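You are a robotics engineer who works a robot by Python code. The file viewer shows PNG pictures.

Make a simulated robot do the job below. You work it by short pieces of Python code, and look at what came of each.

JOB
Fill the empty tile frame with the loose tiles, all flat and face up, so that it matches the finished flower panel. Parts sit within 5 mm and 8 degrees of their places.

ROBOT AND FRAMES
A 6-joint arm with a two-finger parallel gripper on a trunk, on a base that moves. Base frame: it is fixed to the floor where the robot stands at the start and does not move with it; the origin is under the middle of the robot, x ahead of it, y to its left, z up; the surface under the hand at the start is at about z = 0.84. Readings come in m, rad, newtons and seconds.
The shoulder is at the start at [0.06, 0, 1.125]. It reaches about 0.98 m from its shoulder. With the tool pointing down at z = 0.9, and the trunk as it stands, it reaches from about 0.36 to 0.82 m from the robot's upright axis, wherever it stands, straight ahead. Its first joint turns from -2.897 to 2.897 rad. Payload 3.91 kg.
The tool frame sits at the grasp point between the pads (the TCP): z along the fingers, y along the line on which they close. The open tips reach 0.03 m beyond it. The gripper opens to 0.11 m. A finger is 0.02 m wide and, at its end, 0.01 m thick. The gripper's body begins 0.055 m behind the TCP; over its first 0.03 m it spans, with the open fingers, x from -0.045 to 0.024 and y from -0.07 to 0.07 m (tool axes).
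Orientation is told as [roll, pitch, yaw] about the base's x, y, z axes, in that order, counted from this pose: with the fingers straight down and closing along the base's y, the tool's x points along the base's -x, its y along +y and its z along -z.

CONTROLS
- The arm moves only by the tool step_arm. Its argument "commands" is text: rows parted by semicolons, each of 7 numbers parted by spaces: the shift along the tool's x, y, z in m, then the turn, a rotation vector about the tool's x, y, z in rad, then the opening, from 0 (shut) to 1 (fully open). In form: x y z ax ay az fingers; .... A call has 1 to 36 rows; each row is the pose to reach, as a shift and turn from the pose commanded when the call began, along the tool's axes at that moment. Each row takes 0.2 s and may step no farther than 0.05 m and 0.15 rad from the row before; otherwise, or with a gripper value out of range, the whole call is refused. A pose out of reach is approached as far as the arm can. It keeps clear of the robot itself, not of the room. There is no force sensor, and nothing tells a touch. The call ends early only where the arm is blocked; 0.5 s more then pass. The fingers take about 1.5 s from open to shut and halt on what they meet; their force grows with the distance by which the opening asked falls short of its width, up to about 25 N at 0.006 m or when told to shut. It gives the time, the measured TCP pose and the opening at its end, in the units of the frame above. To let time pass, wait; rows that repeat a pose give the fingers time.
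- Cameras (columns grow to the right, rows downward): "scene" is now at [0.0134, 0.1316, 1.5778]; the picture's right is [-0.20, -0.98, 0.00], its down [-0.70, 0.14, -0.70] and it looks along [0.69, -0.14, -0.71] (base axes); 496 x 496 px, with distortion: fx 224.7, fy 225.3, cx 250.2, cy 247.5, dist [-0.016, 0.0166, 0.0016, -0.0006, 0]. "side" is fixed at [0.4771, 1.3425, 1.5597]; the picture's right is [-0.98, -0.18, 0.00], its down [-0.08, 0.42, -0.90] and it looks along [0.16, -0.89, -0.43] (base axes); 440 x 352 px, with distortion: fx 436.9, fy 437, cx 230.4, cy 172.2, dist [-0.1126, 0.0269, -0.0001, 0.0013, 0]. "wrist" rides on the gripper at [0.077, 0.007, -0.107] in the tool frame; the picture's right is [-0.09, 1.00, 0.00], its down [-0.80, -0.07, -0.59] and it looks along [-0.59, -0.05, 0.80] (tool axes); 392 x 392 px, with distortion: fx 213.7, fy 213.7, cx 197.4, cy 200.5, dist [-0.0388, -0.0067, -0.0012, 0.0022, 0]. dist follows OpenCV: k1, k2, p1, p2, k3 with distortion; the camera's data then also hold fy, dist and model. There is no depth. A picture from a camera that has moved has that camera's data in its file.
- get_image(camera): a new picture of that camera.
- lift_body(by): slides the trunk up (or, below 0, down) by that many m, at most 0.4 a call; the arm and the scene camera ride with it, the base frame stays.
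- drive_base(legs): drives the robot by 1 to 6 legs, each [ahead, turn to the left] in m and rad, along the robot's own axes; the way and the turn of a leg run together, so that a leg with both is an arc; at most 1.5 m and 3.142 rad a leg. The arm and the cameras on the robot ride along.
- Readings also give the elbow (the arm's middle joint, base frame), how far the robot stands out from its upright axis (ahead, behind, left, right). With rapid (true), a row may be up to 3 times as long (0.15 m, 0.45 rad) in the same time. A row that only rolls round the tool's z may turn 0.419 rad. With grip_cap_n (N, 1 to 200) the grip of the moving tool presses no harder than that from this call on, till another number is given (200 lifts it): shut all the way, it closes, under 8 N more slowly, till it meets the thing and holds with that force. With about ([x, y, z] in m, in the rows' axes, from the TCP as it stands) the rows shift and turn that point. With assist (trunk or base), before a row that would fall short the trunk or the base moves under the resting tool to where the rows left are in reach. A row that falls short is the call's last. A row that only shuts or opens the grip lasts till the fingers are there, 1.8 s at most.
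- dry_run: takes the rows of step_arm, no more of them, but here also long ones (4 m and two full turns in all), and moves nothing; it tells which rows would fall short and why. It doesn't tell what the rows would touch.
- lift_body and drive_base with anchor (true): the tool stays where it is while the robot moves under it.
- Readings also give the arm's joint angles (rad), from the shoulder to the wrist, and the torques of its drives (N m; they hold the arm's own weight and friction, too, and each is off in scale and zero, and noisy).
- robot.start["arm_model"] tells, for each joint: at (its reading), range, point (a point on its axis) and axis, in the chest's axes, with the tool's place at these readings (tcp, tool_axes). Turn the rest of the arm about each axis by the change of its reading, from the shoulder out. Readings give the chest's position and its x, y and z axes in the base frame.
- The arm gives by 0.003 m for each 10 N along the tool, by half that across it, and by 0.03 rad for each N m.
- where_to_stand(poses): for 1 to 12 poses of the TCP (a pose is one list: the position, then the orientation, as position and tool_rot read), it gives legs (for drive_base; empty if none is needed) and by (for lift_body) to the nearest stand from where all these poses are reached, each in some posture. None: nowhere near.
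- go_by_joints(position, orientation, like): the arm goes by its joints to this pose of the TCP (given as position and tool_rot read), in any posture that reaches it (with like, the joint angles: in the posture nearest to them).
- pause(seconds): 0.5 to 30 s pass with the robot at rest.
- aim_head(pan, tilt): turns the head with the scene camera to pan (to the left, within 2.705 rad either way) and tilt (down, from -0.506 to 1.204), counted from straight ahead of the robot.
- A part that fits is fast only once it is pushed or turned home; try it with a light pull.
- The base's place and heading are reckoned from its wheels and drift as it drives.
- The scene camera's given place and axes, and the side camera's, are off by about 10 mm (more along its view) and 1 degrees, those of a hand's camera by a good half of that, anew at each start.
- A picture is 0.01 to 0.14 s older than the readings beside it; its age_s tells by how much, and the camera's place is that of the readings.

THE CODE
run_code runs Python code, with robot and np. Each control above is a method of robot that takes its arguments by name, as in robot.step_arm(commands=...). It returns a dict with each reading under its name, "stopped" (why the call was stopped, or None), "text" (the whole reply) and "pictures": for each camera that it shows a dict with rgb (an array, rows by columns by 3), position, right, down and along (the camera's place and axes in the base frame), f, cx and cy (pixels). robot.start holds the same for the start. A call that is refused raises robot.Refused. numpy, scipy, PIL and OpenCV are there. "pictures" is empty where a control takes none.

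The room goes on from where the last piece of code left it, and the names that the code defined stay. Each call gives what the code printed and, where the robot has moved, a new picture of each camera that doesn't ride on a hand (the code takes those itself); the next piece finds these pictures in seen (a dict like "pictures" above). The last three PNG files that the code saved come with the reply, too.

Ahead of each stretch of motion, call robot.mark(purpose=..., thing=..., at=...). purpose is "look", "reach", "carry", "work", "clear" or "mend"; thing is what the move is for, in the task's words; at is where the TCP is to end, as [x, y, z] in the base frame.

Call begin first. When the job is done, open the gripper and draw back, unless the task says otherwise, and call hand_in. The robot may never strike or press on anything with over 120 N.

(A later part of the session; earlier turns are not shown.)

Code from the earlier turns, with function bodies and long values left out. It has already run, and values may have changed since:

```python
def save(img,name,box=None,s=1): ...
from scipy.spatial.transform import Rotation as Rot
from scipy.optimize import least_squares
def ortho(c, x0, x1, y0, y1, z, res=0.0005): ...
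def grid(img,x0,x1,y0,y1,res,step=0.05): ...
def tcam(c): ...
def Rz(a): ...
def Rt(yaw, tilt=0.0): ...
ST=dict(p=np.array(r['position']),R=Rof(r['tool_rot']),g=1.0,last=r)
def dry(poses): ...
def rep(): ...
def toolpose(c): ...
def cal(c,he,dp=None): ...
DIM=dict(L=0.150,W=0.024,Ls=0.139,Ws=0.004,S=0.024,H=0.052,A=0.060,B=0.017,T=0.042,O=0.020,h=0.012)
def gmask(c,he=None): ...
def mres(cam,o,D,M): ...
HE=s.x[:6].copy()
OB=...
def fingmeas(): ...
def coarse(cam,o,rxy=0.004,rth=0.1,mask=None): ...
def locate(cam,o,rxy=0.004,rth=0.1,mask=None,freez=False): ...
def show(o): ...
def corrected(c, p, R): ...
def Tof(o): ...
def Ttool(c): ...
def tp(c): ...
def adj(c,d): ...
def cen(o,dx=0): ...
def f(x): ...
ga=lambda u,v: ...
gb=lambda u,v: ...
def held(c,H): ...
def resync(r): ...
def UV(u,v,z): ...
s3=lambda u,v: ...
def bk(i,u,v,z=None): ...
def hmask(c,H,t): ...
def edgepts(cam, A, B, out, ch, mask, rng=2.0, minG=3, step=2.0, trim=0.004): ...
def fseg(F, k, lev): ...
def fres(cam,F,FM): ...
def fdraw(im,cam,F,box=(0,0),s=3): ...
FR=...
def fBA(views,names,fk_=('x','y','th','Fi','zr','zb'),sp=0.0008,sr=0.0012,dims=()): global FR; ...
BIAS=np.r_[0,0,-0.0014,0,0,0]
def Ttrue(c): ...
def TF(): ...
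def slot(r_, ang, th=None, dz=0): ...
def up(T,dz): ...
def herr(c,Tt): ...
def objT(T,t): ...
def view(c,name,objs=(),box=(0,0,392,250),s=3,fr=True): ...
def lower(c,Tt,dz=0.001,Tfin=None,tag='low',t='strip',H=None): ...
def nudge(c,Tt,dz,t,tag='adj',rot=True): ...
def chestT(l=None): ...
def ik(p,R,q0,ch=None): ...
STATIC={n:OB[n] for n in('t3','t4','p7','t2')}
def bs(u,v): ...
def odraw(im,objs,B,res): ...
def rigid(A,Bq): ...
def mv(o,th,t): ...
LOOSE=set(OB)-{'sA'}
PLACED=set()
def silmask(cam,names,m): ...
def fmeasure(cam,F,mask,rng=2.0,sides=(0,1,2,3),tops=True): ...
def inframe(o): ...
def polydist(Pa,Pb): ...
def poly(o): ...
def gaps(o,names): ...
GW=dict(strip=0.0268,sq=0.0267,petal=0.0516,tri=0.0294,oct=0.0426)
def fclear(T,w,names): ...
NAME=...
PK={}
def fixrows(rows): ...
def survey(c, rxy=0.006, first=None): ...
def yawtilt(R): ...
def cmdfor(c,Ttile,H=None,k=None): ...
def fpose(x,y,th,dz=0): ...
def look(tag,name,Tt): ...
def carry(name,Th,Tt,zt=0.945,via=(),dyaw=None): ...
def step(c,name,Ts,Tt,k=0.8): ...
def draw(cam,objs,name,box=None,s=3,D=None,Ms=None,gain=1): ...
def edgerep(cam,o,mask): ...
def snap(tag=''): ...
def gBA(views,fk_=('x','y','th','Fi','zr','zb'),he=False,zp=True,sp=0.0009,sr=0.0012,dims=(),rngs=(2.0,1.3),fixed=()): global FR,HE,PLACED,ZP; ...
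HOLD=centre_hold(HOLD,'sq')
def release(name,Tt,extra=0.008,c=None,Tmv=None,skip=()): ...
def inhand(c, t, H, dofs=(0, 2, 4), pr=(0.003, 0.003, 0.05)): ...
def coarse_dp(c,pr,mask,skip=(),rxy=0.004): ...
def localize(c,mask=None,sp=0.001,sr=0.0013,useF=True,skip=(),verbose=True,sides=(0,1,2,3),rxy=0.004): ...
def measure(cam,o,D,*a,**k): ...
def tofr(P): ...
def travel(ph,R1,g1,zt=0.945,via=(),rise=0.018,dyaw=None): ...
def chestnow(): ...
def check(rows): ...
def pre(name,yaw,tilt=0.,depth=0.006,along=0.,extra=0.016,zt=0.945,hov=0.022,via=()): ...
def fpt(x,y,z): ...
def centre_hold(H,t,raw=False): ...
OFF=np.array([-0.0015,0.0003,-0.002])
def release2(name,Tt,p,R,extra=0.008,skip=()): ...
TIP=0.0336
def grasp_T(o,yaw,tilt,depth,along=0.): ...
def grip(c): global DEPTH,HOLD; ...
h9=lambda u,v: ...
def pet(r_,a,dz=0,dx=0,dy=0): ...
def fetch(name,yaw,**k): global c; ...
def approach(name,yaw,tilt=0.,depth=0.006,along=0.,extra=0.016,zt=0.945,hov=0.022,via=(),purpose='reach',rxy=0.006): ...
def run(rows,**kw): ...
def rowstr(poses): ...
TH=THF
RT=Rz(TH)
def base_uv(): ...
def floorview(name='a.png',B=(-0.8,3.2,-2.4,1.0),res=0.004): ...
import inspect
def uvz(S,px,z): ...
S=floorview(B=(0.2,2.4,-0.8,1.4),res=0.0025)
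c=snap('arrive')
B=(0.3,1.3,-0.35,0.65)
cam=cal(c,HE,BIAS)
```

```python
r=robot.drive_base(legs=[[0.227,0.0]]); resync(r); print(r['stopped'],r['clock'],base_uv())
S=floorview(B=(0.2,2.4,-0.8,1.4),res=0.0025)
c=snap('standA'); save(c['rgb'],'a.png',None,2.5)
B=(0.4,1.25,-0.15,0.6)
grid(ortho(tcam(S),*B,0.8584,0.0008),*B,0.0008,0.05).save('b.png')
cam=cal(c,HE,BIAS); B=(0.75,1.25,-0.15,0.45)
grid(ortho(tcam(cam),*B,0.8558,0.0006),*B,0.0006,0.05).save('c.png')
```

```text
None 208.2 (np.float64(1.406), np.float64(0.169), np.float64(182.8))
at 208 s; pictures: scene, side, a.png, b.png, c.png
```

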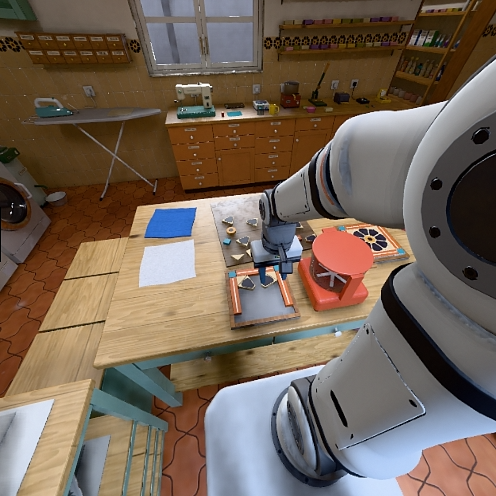

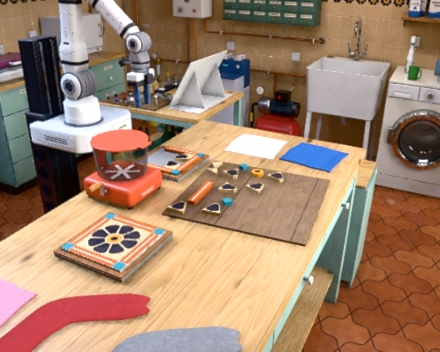

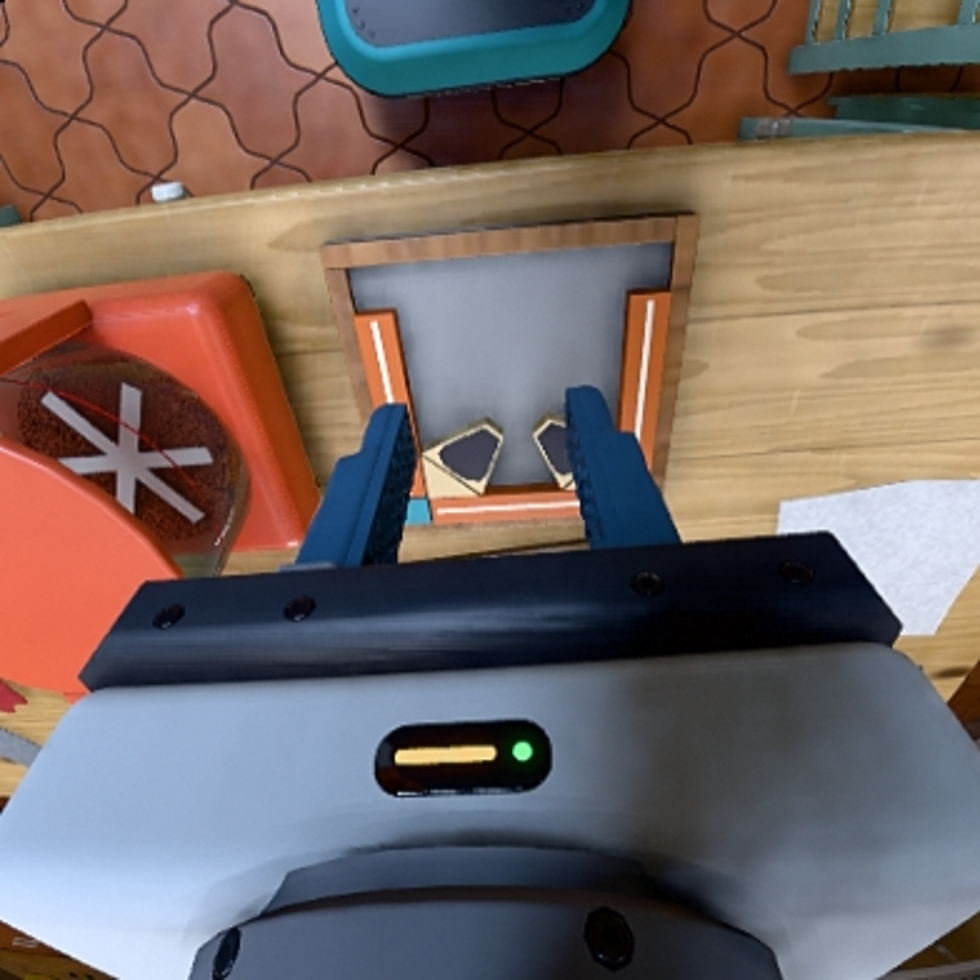

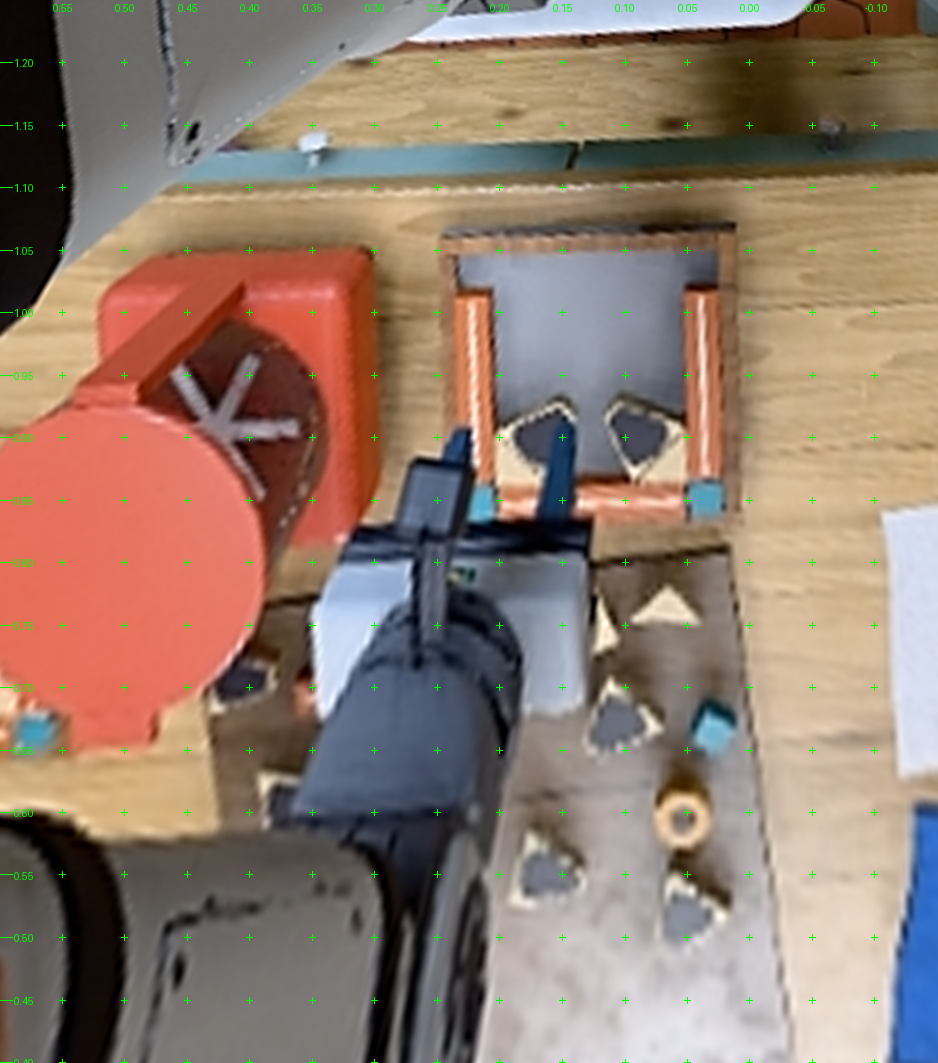

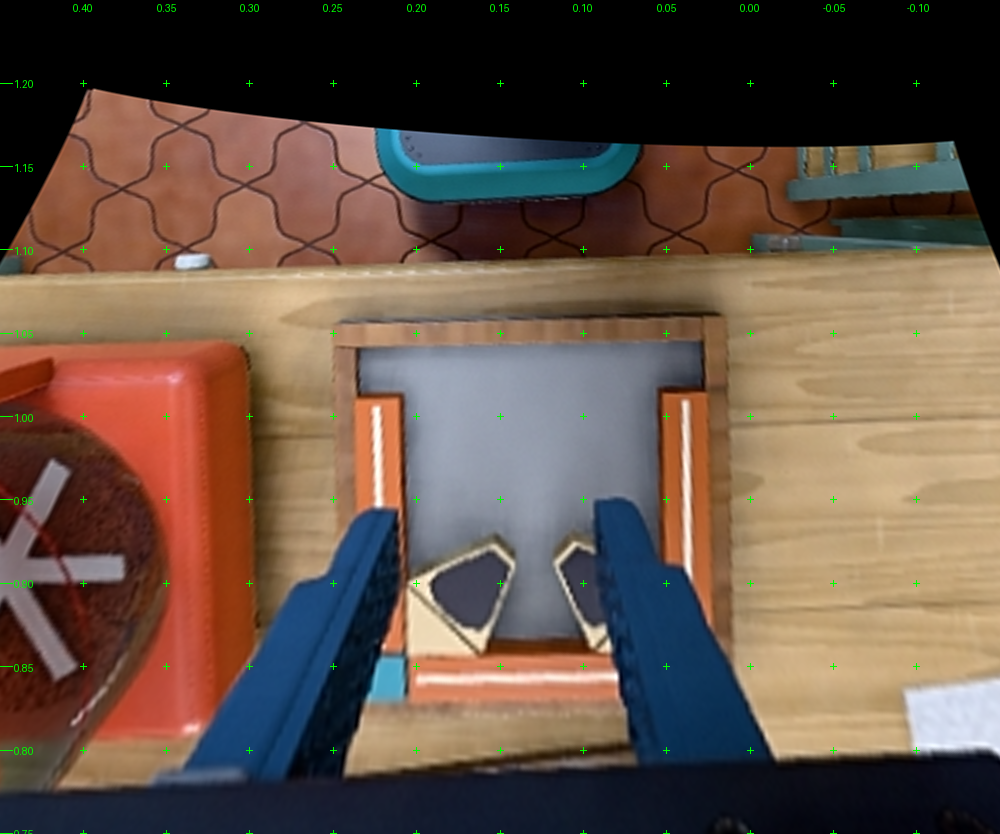

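```python
def setworld(x,y,th):
    # move the whole tile map so that the frame gets this pose
    dth=th-FR['th']; t=np.array([x,y])-Rz(dth)[:2,:2]@[FR['x'],FR['y']]
    for n in list(OB): OB[n]={k:v for k,v in mv(OB[n],dth,t).items() if k!='M'}
    for n in list(STATIC): STATIC[n]={k:v for k,v in mv(STATIC[n],dth,t).items() if k!='M'}
    FR.update(x=x,y=y,th=th)
def rereg(c,iters=(2.5,1.5,1.2),dp=None,freez=True,skip=()):
    mask=c.get('mask',gmask(c))
    if dp is None:
        pt,Rtl=toolpose(c); dp=BIAS+0.5*np.r_[c['p']-pt,Rot.from_matrix(c['R']@Rtl.T).as_rotvec()]
    dz=0.
    for rg in iters:
        cam=cal(c,HE,dp+[0,0,dz,0,0,0])
        MM=[(n,measure(cam,o,DIM,rg,mask,minG=7)) for n,o in STATIC.items() if n not in skip]; MM=[(n,M) for n,M in MM if len(M)>3]
        FM=fmeasure(cam,FR,mask,rg,(0,1,2,3))
        def f(x,raw=False):
            cam=cal(c,HE,dp+[0,0,x[3],0,0,0]); t=np.array([FR['x']+x[0],FR['y']+x[1]])-Rz(x[2])[:2,:2]@[FR['x'],FR['y']]
            r_=np.concatenate([mres(cam,mv(STATIC[n],x[2],t),DIM,M) for n,M in MM]+[fres(cam,mv(FR,x[2],t),FM)])
            if raw: return r_
            return np.r_[np.sign(r_)*np.sqrt(2*0.09*(np.sqrt(1+r_**2/0.09)-1)),x[3]/(0.002 if freez else 1e-5)*.6]
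        s=least_squares(f,[0,0,0,dz],x_scale=0.001,max_nfev=20); dz=s.x[3]; m=np.median(np.abs(f(s.x,True)))
        setworld(FR['x']+s.x[0],FR['y']+s.x[1],FR['th']+s.x[2]); print(' rereg',(s.x*1000).round(1),'med',m.round(2),{n:len(M) for n,M in MM})
    c['dp']=dp+[0,0,dz,0,0,0]
FR0=dict(FR)
p=RT@np.array([0.9394,0.1296,0]); setworld(p[0],p[1],TH+np.radians(1.32))
rereg(c)
print(RT.T@[FR['x'],FR['y'],0],np.degrees(FR['th']-TH))
view(c,'a.png',[STATIC[n] for n in PLACED],(110,70,300,230),5)
l=ST['last']['robot x, y, heading']; print('robot in frame',tofr([l[0],l[1],0]),np.degrees(l[2]-FR['th']))
Sx=robot.get_image(camera='scene')['pictures']['scene']
draw(S,[OB[n] for n in OB],'b.png',(200,195,340,335),7)
for n in sorted(LOOSE): print(n,np.round(inframe(OB[n]),1),round(np.hypot(OB[n]['x']-l[0],OB[n]['y']-l[1]),3))
```

```text
rereg [0.3 1.3 1.  0.7] med 0.3 {'sA': 41, 'q1': 7, 'sC': 39, 'sB': 31, 't2': 18, 'p3': 30, 'p1': 14}
 rereg [ 0.   0.  -0.2  0.4] med 0.28 {'sA': 40, 'q1': 7, 'sC': 39, 'sB': 30, 't2': 20, 'p3': 30, 'p1': 15}
 rereg [ 0.1 -0.  -0.6  0.4] med 0.27 {'sA': 40, 'q1': 7, 'sC': 39, 'sB': 30, 't2': 20, 'p3': 30, 'p1': 15}
[0.93946311 0.13098261 0.        ] 1.330842836877666
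robot in frame [[0.468 0.028 0.   ]] 181.43136955118152
oc [-352.1  -64.4   48.1] 0.825
p2 [-432.8  -62.4  -36.3] 0.905
p4 [-314.9   96.8   -2.9] 0.786
p5 [-392.8   46.3   71.4] 0.86
p6 [-331.8  244.6   98.2] 0.828
p7 [-274.6  -12.4  -44.1] 0.743
p8 [-238.1  291.    85.8] 0.753
q3 [-349.9  180.7   46.2] 0.832
q4 [-284.   -90.3  -29.2] 0.761
sD [-242.   167.8   93.8] 0.723
t3 [-177.6  -57.3   -3.7] 0.651
t4 [-201.6   -4.5 -111.7] 0.67
at 208 s; pictures: a.png, b.png
```

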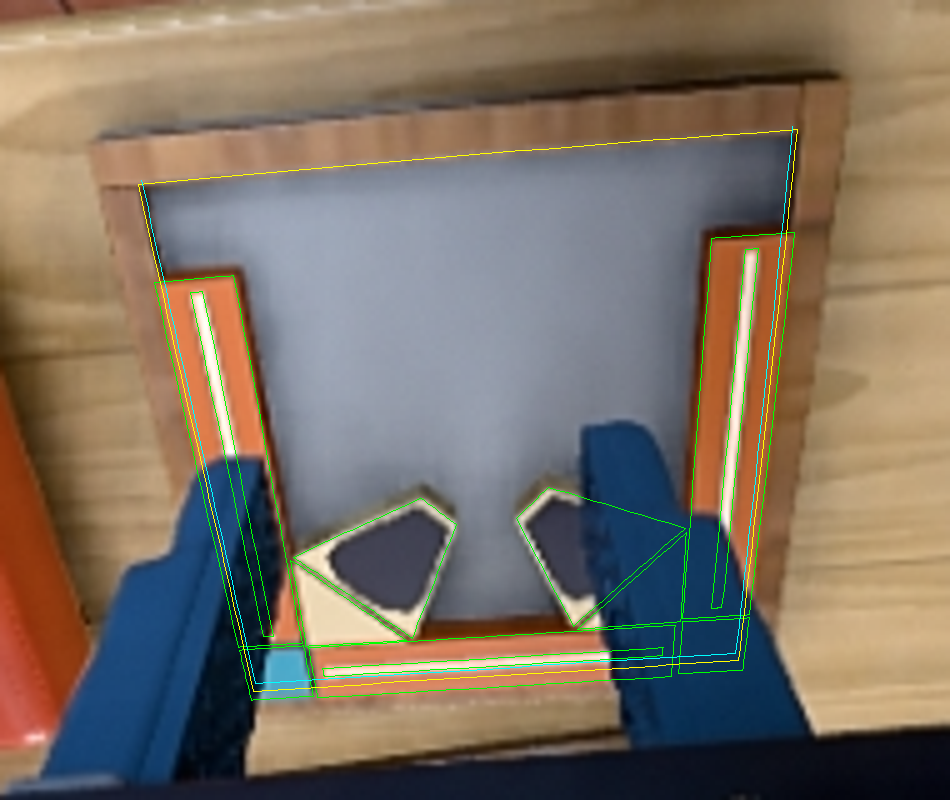

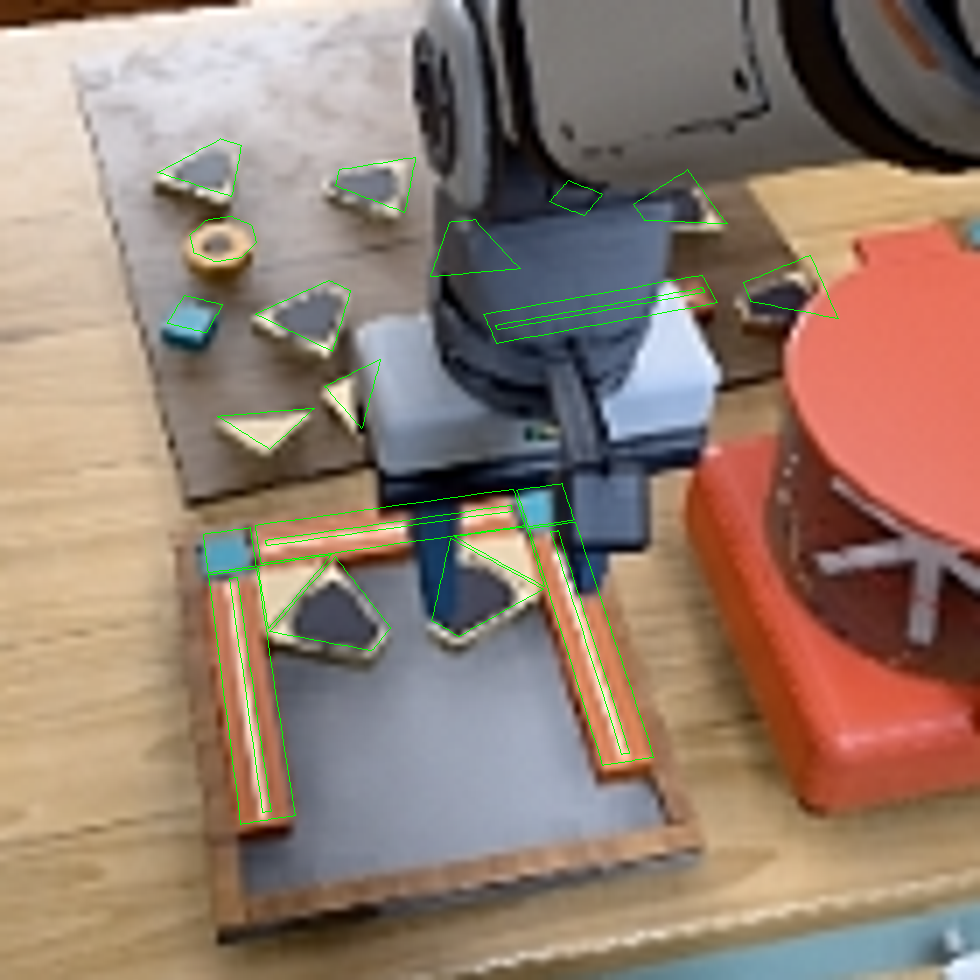

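```python
F=lambda a: FR['th']+np.radians(a)
def reach1(p,yaw,tilt=0.):
    t=dry([(np.asarray(p),Rt(yaw,tilt),0.4)]); return t[:230]
for n,k in (('q4',180),('q3',90),('q3',180),('p6',90),('p8',90),('oc',135),('sD',90)):
    o=OB[n]; T=grasp_T(o,o['th']+np.radians(k),0,0.010)
    print(n,k,fclear(T,GW[o['t']]+0.016,LOOSE-{n}),reach1(T[:3,3],o['th']+np.radians(k)),'|',reach1(T[:3,3]+[0,0,0.045],o['th']+np.radians(k)))
for x,y,a in ((90,-90,180),(90,90,180),(90,0,90),(90,0,270)):
    print(x,y,a,reach1(fpt(x,y,0.888),F(a)),'|',reach1(fpt(x,y,0.93),F(a)))
```

```text
q4 180 [(4.9, 'p7'), (40.7, 'oc')] every row is in reach | every row is in reach
q3 90 [(6.2, 'p6'), (49.2, 'p4')] every row is in reach | every row is in reach
q3 180 [(25.4, 'p6'), (39.0, 'p4')] every row is in reach | every row is in reach
p6 90 [(67.0, 'p8'), (9.0, 'q3')] every row is in reach | every row is in reach
p8 90 [(78.2, 'p6'), (2.4, 'sD')] every row is in reach | every row is in reach
oc 135 [(34.4, 'p2'), (37.2, 'q4')] every row is in reach | every row is in reach
sD 90 [(63.8, 'p8'), (38.0, 'p4')] every row is in reach | every row is in reach
90 -90 180 every row is in reach | every row is in reach
90 90 180 every row is in reach | every row is in reach
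90 0 90 every row is in reach | every row is in reach
90 0 270 every row is in reach | every row is in reach
at 208 s; pictures: scene, side
```

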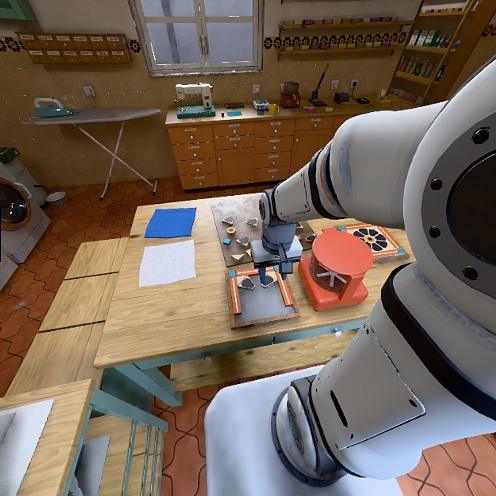

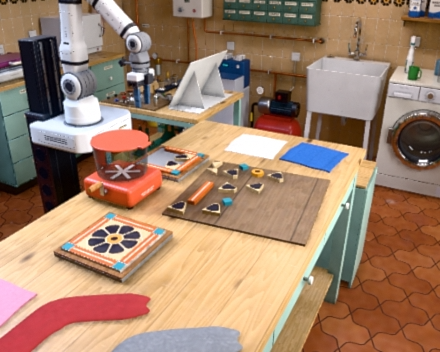

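```python
_travel0=travel
RISE=[None]
def travel(ph,R1,g1,zt=0.945,via=(),rise=0.018,dyaw=None):
    if RISE[0] is not None: rise=RISE[0]; RISE[0]=None
    rows=_travel0(ph,R1,g1,zt,via,rise,dyaw)
    if rise==0: rows=rows[1:]
    return rows
RISE[0]=0.
c=approach('q4',OB['q4']['th']+np.pi,depth=0.010,zt=0.925); rep()
cam=localize(c)
```

```text
finger room [(4.9, 'p7'), (40.7, 'oc')]
tool [ 0.6447 -0.1392  0.9034] rpy [1.1000e-03 1.3000e-03 2.3886e+00] vs cmd mm [-0.2  1.6 -0.7] mrad [-1.7 -0.2 -0.5] w 0.0423
 survey dp [ 0.3  0.  -1.5 -0.9 -0.3  0.2] dz -0.16 {'t4': (115, 0.1), 'q4': (75, 0.12), 't3': (132, 0.12)}
 found sq (0.6465,-0.1394,0.8584) -43.3deg n=75 rms=0.12 moved [ 3.1  1.  -0.2]
t 210.9 p [ 0.6454 -0.1392  0.9036] rpy [0.002, 0.003, 2.389] err mm [ 0.5  1.6 -0.4] mrad [-3.5 -0.8 -0.1] w 0.0423 base [1.4012, -0.2074, 2.923] chest z 1.1248 q [-0.138, 1.08, 0.0, 1.07, 0.002, 0.99, 0.668]
 loc dp [-2.3 -1.7 -2.  -1.5 -0.3  0.7] med|r| 0.07 {'t3': (80, 0.08), 't4': (69, 0.04), 'p7': (41, 0.12)} []
at 211 s; pictures: scene, side, a.png
```

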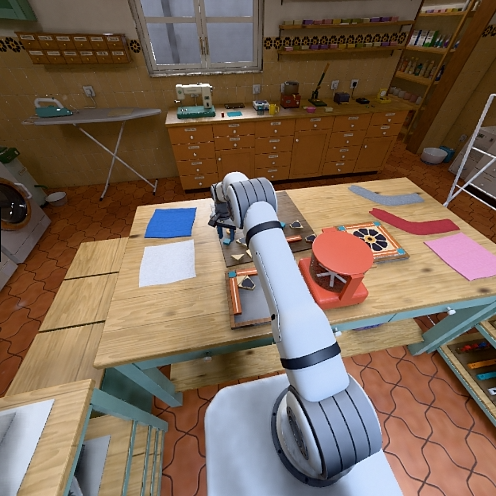

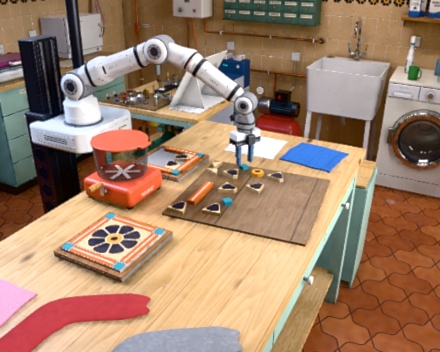

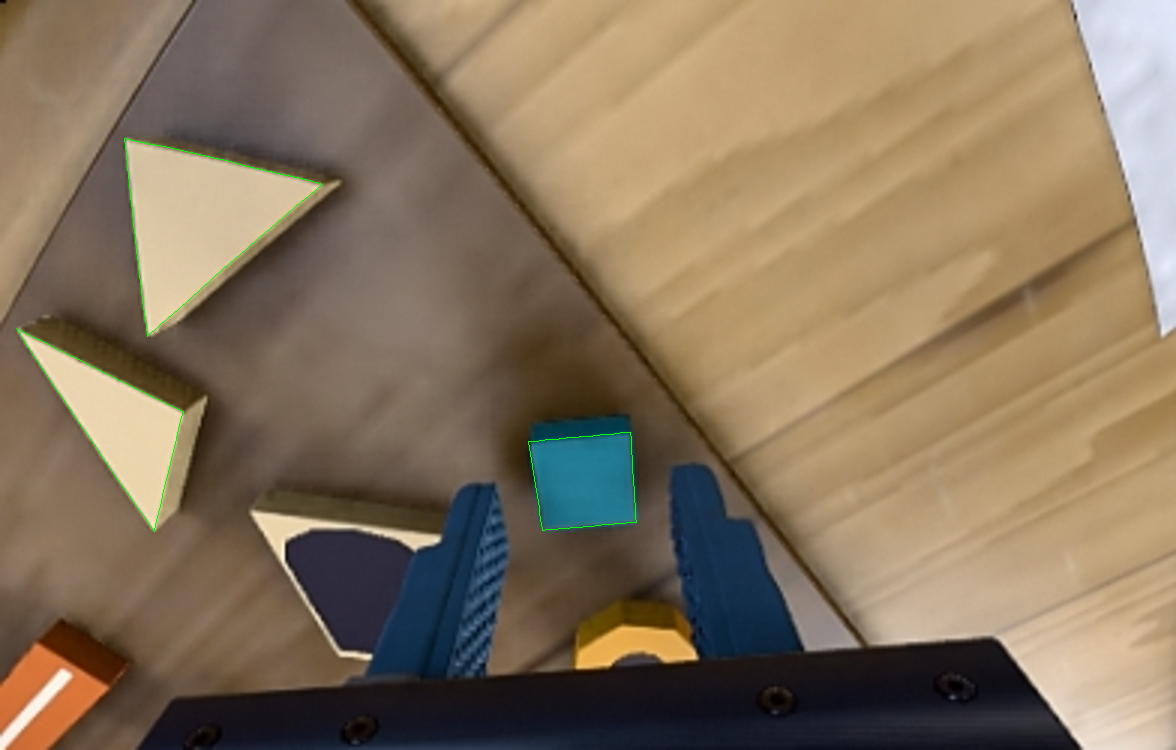

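```python
for n in ('t3','t4','p7'): STATIC.pop(n,None)
survey(c,0.005,first='q4')
c=grip(c); assert abs(ST['w']-GW['sq'])<0.002
HOLD=centre_hold(HOLD,'sq')
print('slot: strip end',[round(v,1) for v in (((poly(OB['sC'])-[FR['x'],FR['y']])@Rz(FR['th'])[:2,:2])[:,0]*1000)], 'rim',FR['Fi'])
Tt=fpose(89.8,-90.2,0)
c=carry('q4',fpose(90.6,-88.5,0,21),Tt,zt=0.925); rep()
inhand(c,'sq',HOLD);
```

```text
survey dp [ 0.3  0.  -1.5 -0.9 -0.3  0.2] dz -0.16 {'t4': (115, 0.1), 'q4': (75, 0.12), 't3': (132, 0.12)}
tool [ 0.6474 -0.1407  0.8826] rpy [2.9000e-03 2.2000e-03 2.3892e+00] vs cmd mm [ 0.3 -0.3 -1.5] mrad [-4.9  0.1  4. ] w 0.0259
 survey dp [-0.3  0.4 -0.8  0.1 -0.6 -0.1] dz 0.14 {'t4': (100, 0.1), 'q4': (31, 0.11), 't3': (143, 0.14)}
 gripped sq (0.6797,-0.1027,0.8584) -42.1deg n=31 rms=0.11 free z 0.8582 in hand mm [ -1.9 -49.7  23.3] yaw off 1.0 depth 10.2
slot: strip end [np.float64(75.2), np.float64(-74.5), np.float64(-74.6), np.float64(75.1)] rim 0.10421630929543074
 loc dp [ 0.5 -0.7 -1.1  0.7 -0.4 -0.5] med|r| 0.26 {'sC': (12, 0.07), 'sB': (37, 0.16)} [(0, 0, 63, 0.17)]
 held tile off target (frame axes) mm [ 6.74 -0.83 22.03] mrad [-0.7 -2.3 -0.5]
 seen-cmd [ 3.6 -3.6 -1. ] held at [ 96.5 -91.   -0. ] slip [0.8 0.  0.5] gaps {'rimN': -5.7, 'rimE': -0.2} w 0.0256 tq -14.45
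t 215.3 p [ 1.0133 -0.232   0.911 ] rpy [0.002, 0.005, 2.892] err mm [ 2.8 -1.6  0.7] mrad [-0.2 -2.4 -0.6] w 0.0256 base [1.4012, -0.2074, 2.923] chest z 1.1245 q [-0.321, 0.457, 0.0, 2.454, 0.023, 0.236, 0.33]
 in hand: med|r| before 1.03 after 0.11 change {0: np.float64(0.6), 2: np.float64(-0.5), 4: np.float64(-3.6)} n 35
at 215 s; pictures: scene, side, b.png, c.png
```

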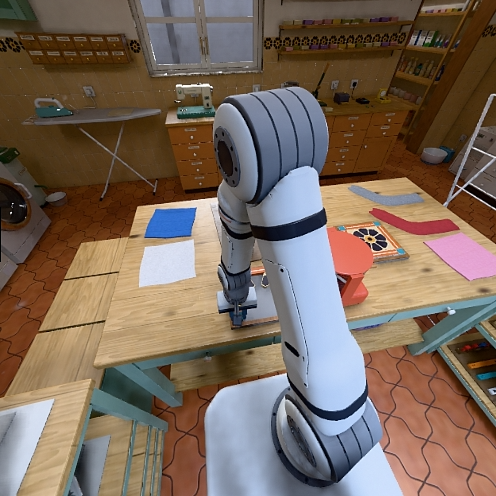

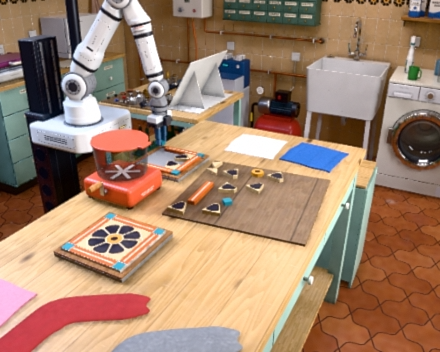

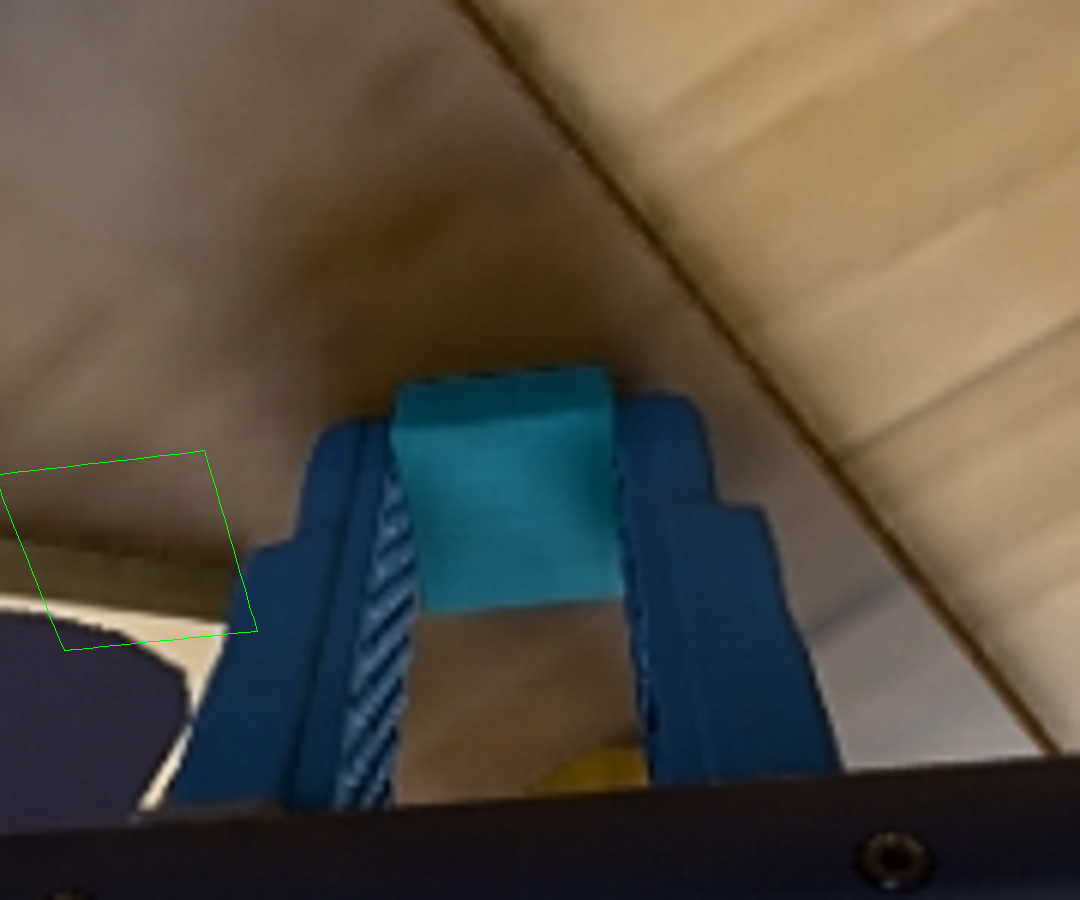

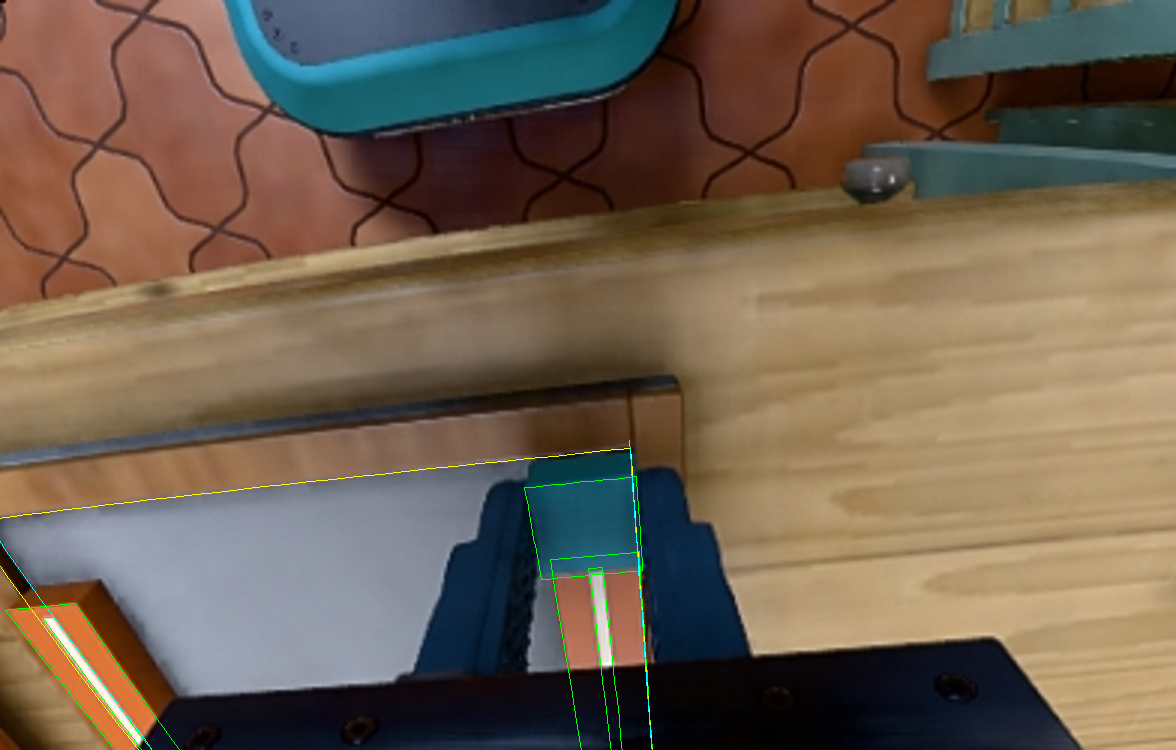

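```python
OFF[:]=[0.0015,-0.0012,-0.0015]
e=HOLD[:3,0]; print('hold',(HOLD[:3,3]*1000).round(1),HOLD[:3,:3].round(3))
HOLD=centre_hold(HOLD,'sq'); HOLD,_=inhand(c,'sq',HOLD,(0,2,4),(0.003,0.001,0.01)); print((HOLD[:3,3]*1000).round(1))
c=step(c,'q4',[fpose(92,-89.5,0,18),fpose(91.3,-89.8,0,9)],Tt,k=0.5); rep()
```

```text
hold [-1.9 -0.6 23.3] [[ 1.    -0.005  0.003]
 [-0.005 -1.     0.002]
 [ 0.003 -0.002 -1.   ]]
 in hand: med|r| before 1.03 after 0.12 change {0: np.float64(0.6), 2: np.float64(-0.4), 4: np.float64(-2.5)} n 35
[-1.3 -0.6 23.7]
 loc dp [ 0.  -1.6 -0.1 -0.2  0.7 -1.5] med|r| 0.26 {'sC': (12, 0.13), 'sB': (32, 0.22)} [(0, 0, 72, 0.09)]
 held tile off target (frame axes) mm [1.89 0.16 9.09] mrad [0.  1.5 2.6]
 seen-cmd [ 2.9 -2.7 -1.1] held at [ 91.7 -90.    0.1] slip [0.1 0.  0.1] gaps {'sC': 3.1, 'rimN': -0.9, 'rimE': 0.8} w 0.0256 tq -15.14
t 216.2 p [ 1.0079 -0.23    0.8982] rpy [0.002, -0.002, 2.9] err mm [ 1.6 -1.   0.2] mrad [0.3 0.9 3.3] w 0.0256 base [1.4012, -0.2074, 2.923] chest z 1.1246 q [-0.316, 0.499, 0.0, 2.442, 0.003, 0.199, 0.335]
at 216 s; pictures: scene, side, c.png
```

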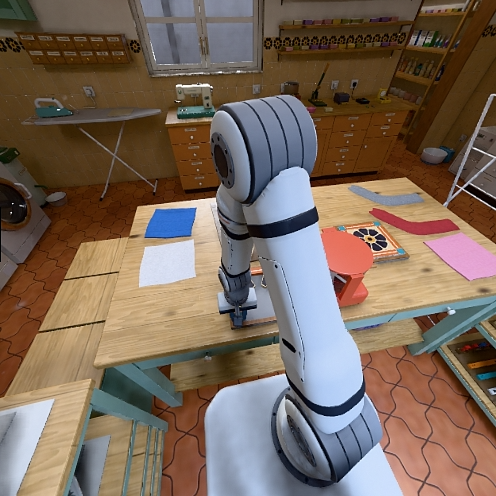

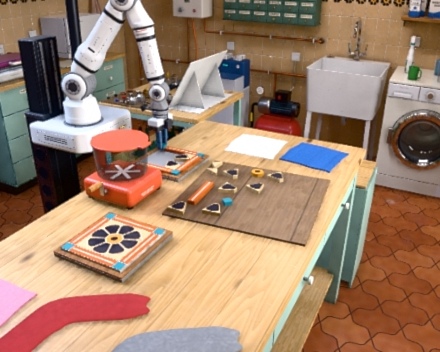

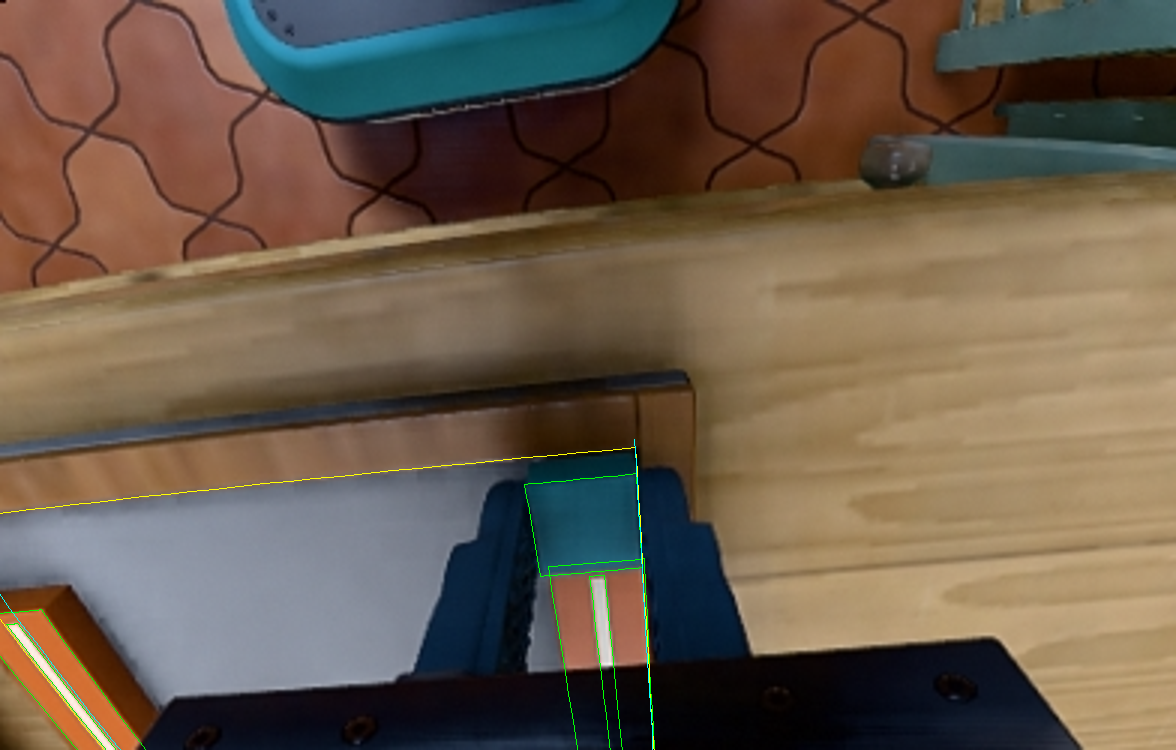

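```python
c=step(c,'q4',[fpose(89.5,-89.6,0,8),fpose(89.5,-89.6,0,7),fpose(89.5,-89.7,0,2.8)],Tt,k=0.8); rep()
```

```text
loc dp [-0.1 -2.3 -1.1 -0.   1.2 -0.6] med|r| 0.22 {'sC': (11, 0.06), 'sB': (27, 0.21)} [(0, 0, 72, 0.04)]
 held tile off target (frame axes) mm [-1.21  0.59  2.15] mrad [ 0.3  2.  -4.7]
 seen-cmd [ 1.8 -2.1 -1.9] held at [ 88.6 -89.6  -0.3] slip [ 0.  -0.   0.2] gaps {'sC': 0.1, 'rimN': 2.2, 'rimE': 1.2} w 0.0256 tq -16.09
t 217.1 p [ 1.0054 -0.2286  0.8916] rpy [0.002, -0.003, 2.892] err mm [ 0.9 -0.2 -0.1] mrad [ 1.   3.2 -2.6] w 0.0256 base [1.4012, -0.2074, 2.923] chest z 1.1245 q [-0.312, 0.522, 0.0, 2.433, 0.005, 0.185, 0.337]
at 217 s; pictures: scene, side, c.png
```

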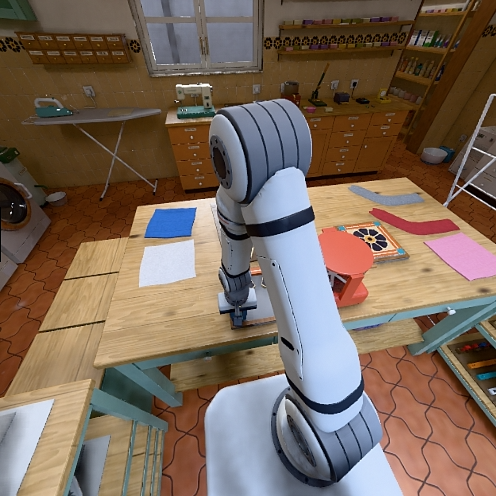

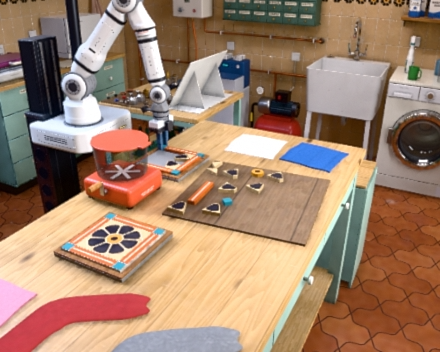

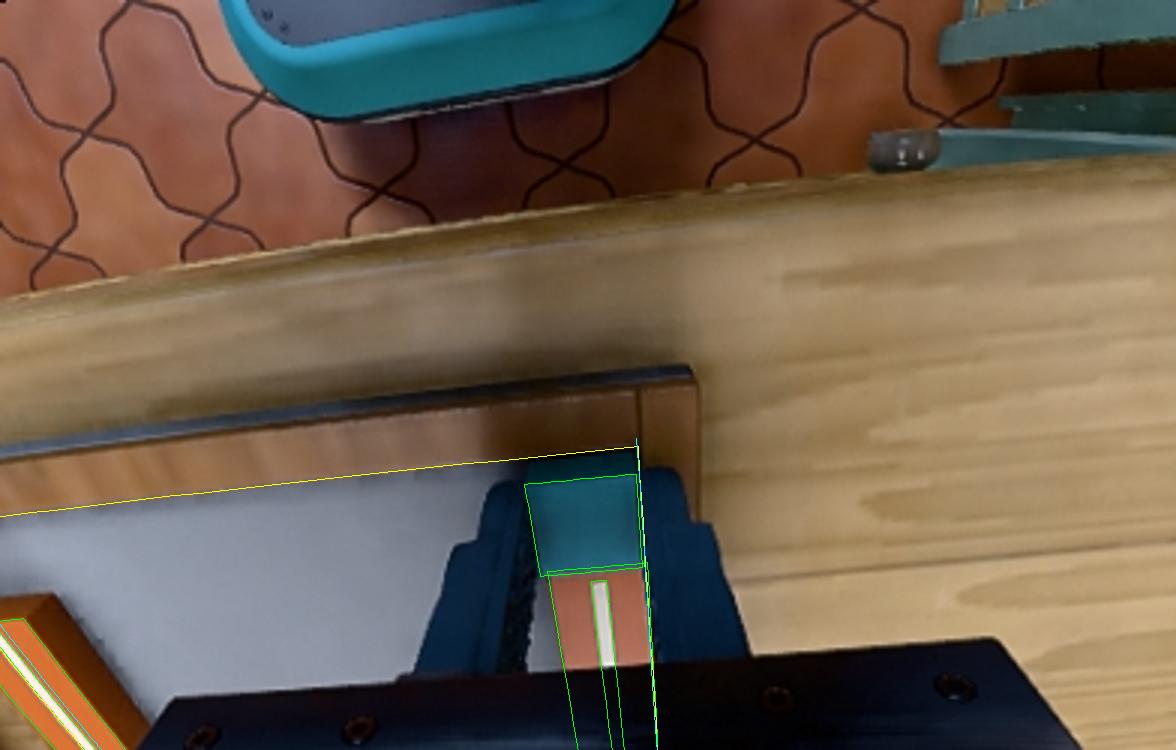

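```python
sh=lambda dx,dy,dz=0: ST['p']+Rz(FR['th'])@np.array([dx,dy,dz])/1000
c=release2('q4',fpose(89.4,-90.1,0),sh(0.8,-0.6,0.2),ST['R'])
save(c['rgb'],'a.png',(130,110,280,230),6)
```

```text
loc dp [ 0.3 -2.4 -1.3  0.8  0.8  1.6] med|r| 0.21 {'sC': (31, 0.14), 'sB': (27, 0.22)} [(0, 0, 70, -0.03)]
 released q4 sq (1.0057,-0.2298,0.8641) -14.0deg n=74 rms=0.17 in frame [ 89.1 -89.6  -0. ] target [ 89.4 -90.1   0. ] gaps {'sC': 0.6, 'rimN': 1.7, 'rimE': 1.2} free z 0.863 tq -15.98
at 218 s; pictures: scene, side, c.png, a.png
```

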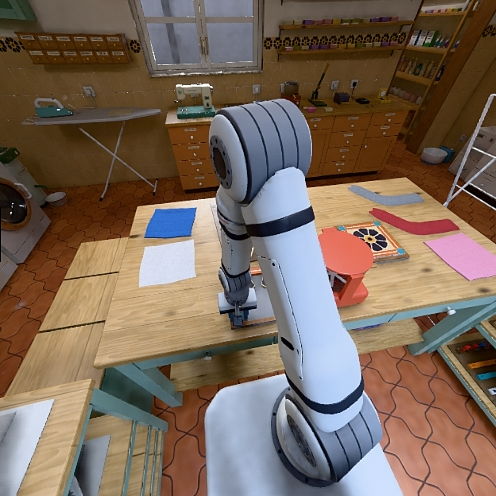

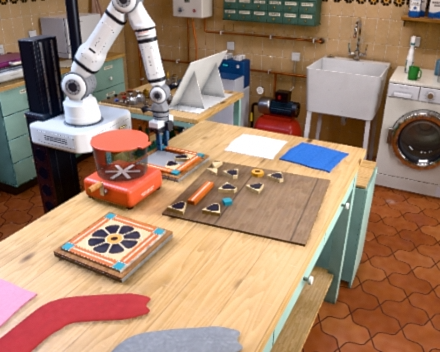

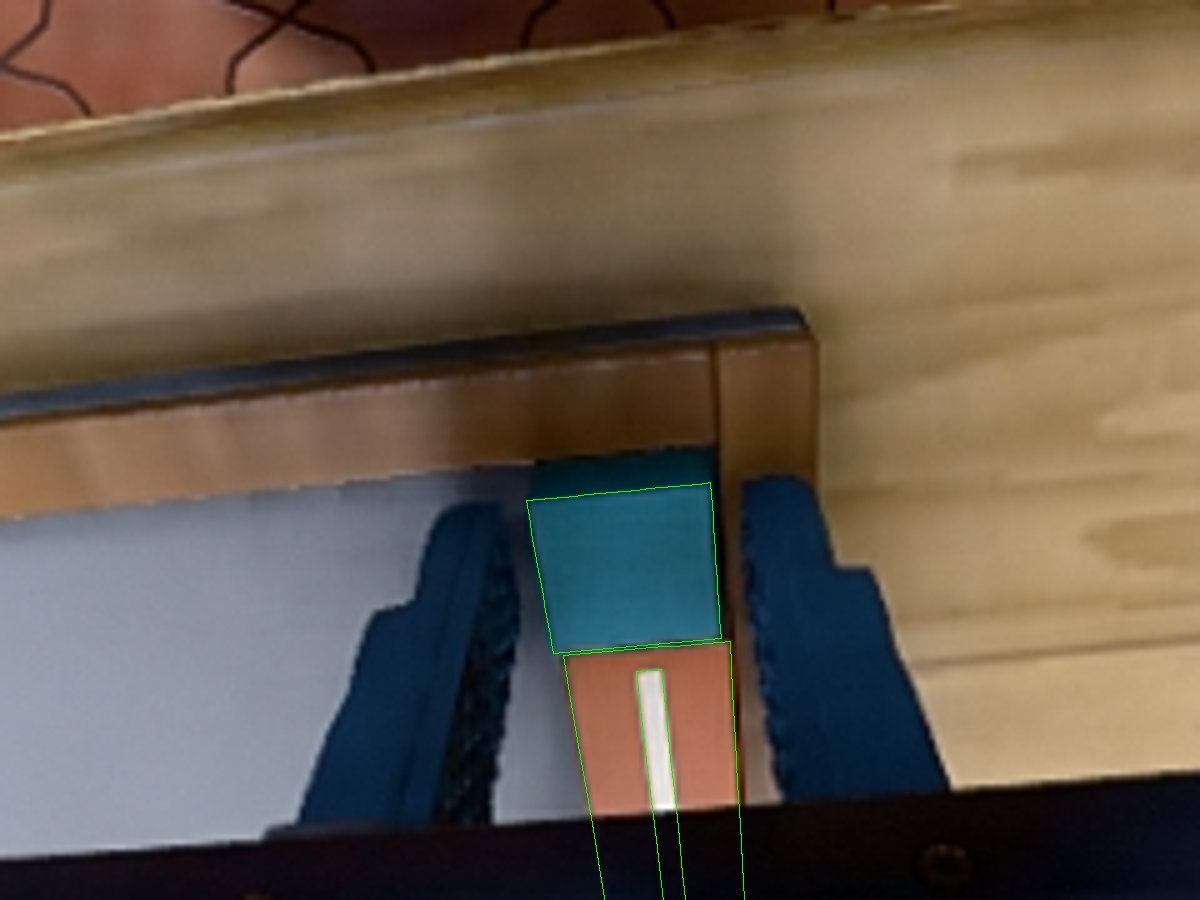

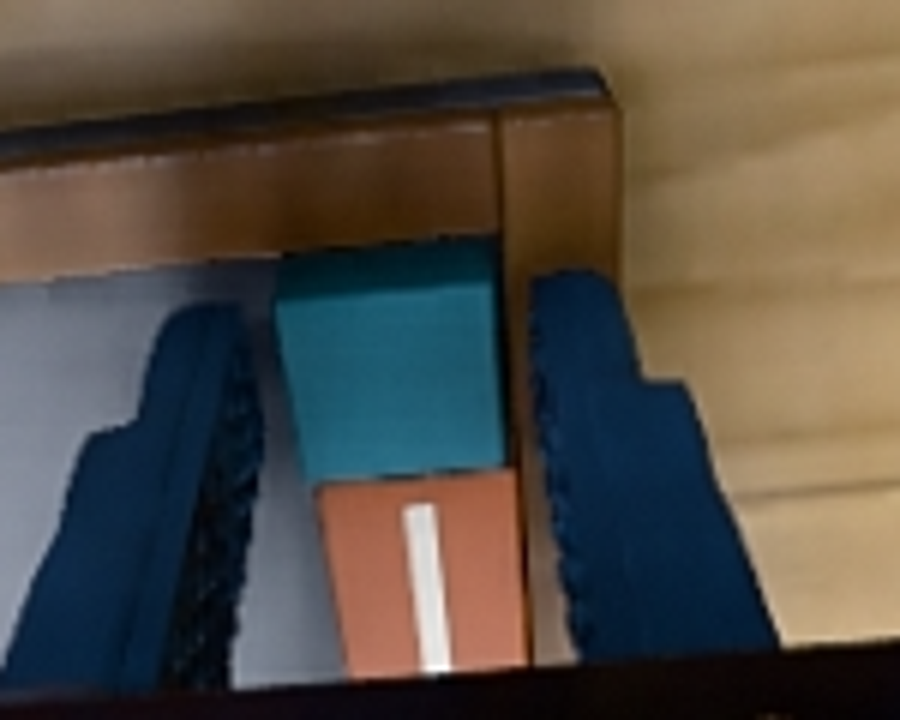

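```python
def grip2(c):
    # for tiles whose sides the shut fingers hide: the hover fit, centred between the pads, then refitted in the hand
    global HOLD,DEPTH
    name=PK['name']; o=OB[name]; T=grasp_T(o,o['th']+PK['dyaw'],PK['tilt'],PK['depth'],PK['along'])
    p1,R1=cmdfor(c,T,np.eye(4)); g=PK['g']; g2=(GW[o['t']]+0.011)/0.11
    run(fixrows([(p1+[0,0,0.014],R1,g),(p1+[0,0,0.004],R1,g2),(p1,R1,g2),(p1,R1,0.)])); c=snap('grip_'+name); print(tp(c))
    LOOSE.discard(name); survey(c,0.003)
    HOLD=centre_hold(centre_hold(np.linalg.inv(Ttrue(c))@Tof(o),o['t']),o['t'])
    HOLD,_=inhand(c,o['t'],HOLD,(0,2,4),(0.003,0.001,0.01))
    o2=objT(Ttrue(c)@HOLD,o['t']); DEPTH=(TIP-HOLD[2,3])*1000
    print(' gripped in hand mm',(HOLD[:3,3]*1000).round(1),'depth',round(DEPTH,1),'w',ST['w'])
    view(c,'b.png',[o2],(110,90,290,240),6,fr=False)
    return c
c=approach('q3',OB['q3']['th']+np.pi,depth=0.010,zt=0.925); rep()
for n in sorted(LOOSE): print(n,np.round(inframe(OB[n]),1))
```

```text
finger room [(25.4, 'p6'), (39.0, 'p4')]
tool [0.6462 0.1384 0.906 ] rpy [ 2.2000e-03  7.0000e-04 -2.5793e+00] vs cmd mm [ 2.9 -1.2  2. ] mrad [-1.5 -1.8 -0. ] w 0.0429
 survey dp [-0.4 -0.3 -0.8  0.3  0.6  0.1] dz 0.28 {'p6': (183, 0.13), 'q3': (73, 0.16), 'p4': (104, 0.26)}
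 found sq (0.6469,0.1371,0.8584) 32.1deg n=73 rms=0.16 moved [ 2.1 -1.3 -0.1]
t 221.5 p [0.6455 0.1378 0.9066] rpy [0.001, 0.0, -2.579] err mm [ 2.2 -1.8  2.6] mrad [-0.8 -0.5  0.2] w 0.0429 base [1.4012, -0.2074, 2.923] chest z 1.1185 q [0.23, 1.468, 0.0, 0.232, 0.0, 1.442, -1.011]
oc [-352.1  -64.4   48.1]
p2 [-432.8  -62.4  -36.3]
p4 [-312.3   96.3   -3.1]
p5 [-392.8   46.3   71.4]
p6 [-331.5  242.3   98.1]
p7 [-274.6  -12.4  -44.1]
p8 [-238.1  291.    85.8]
q3 [-347.5  180.    46.1]
sD [-242.   167.8   93.8]
t3 [-176.2  -56.    -3.6]
t4 [-200.3   -3.2 -111.9]
at 221 s; pictures: scene, side, a.png
```

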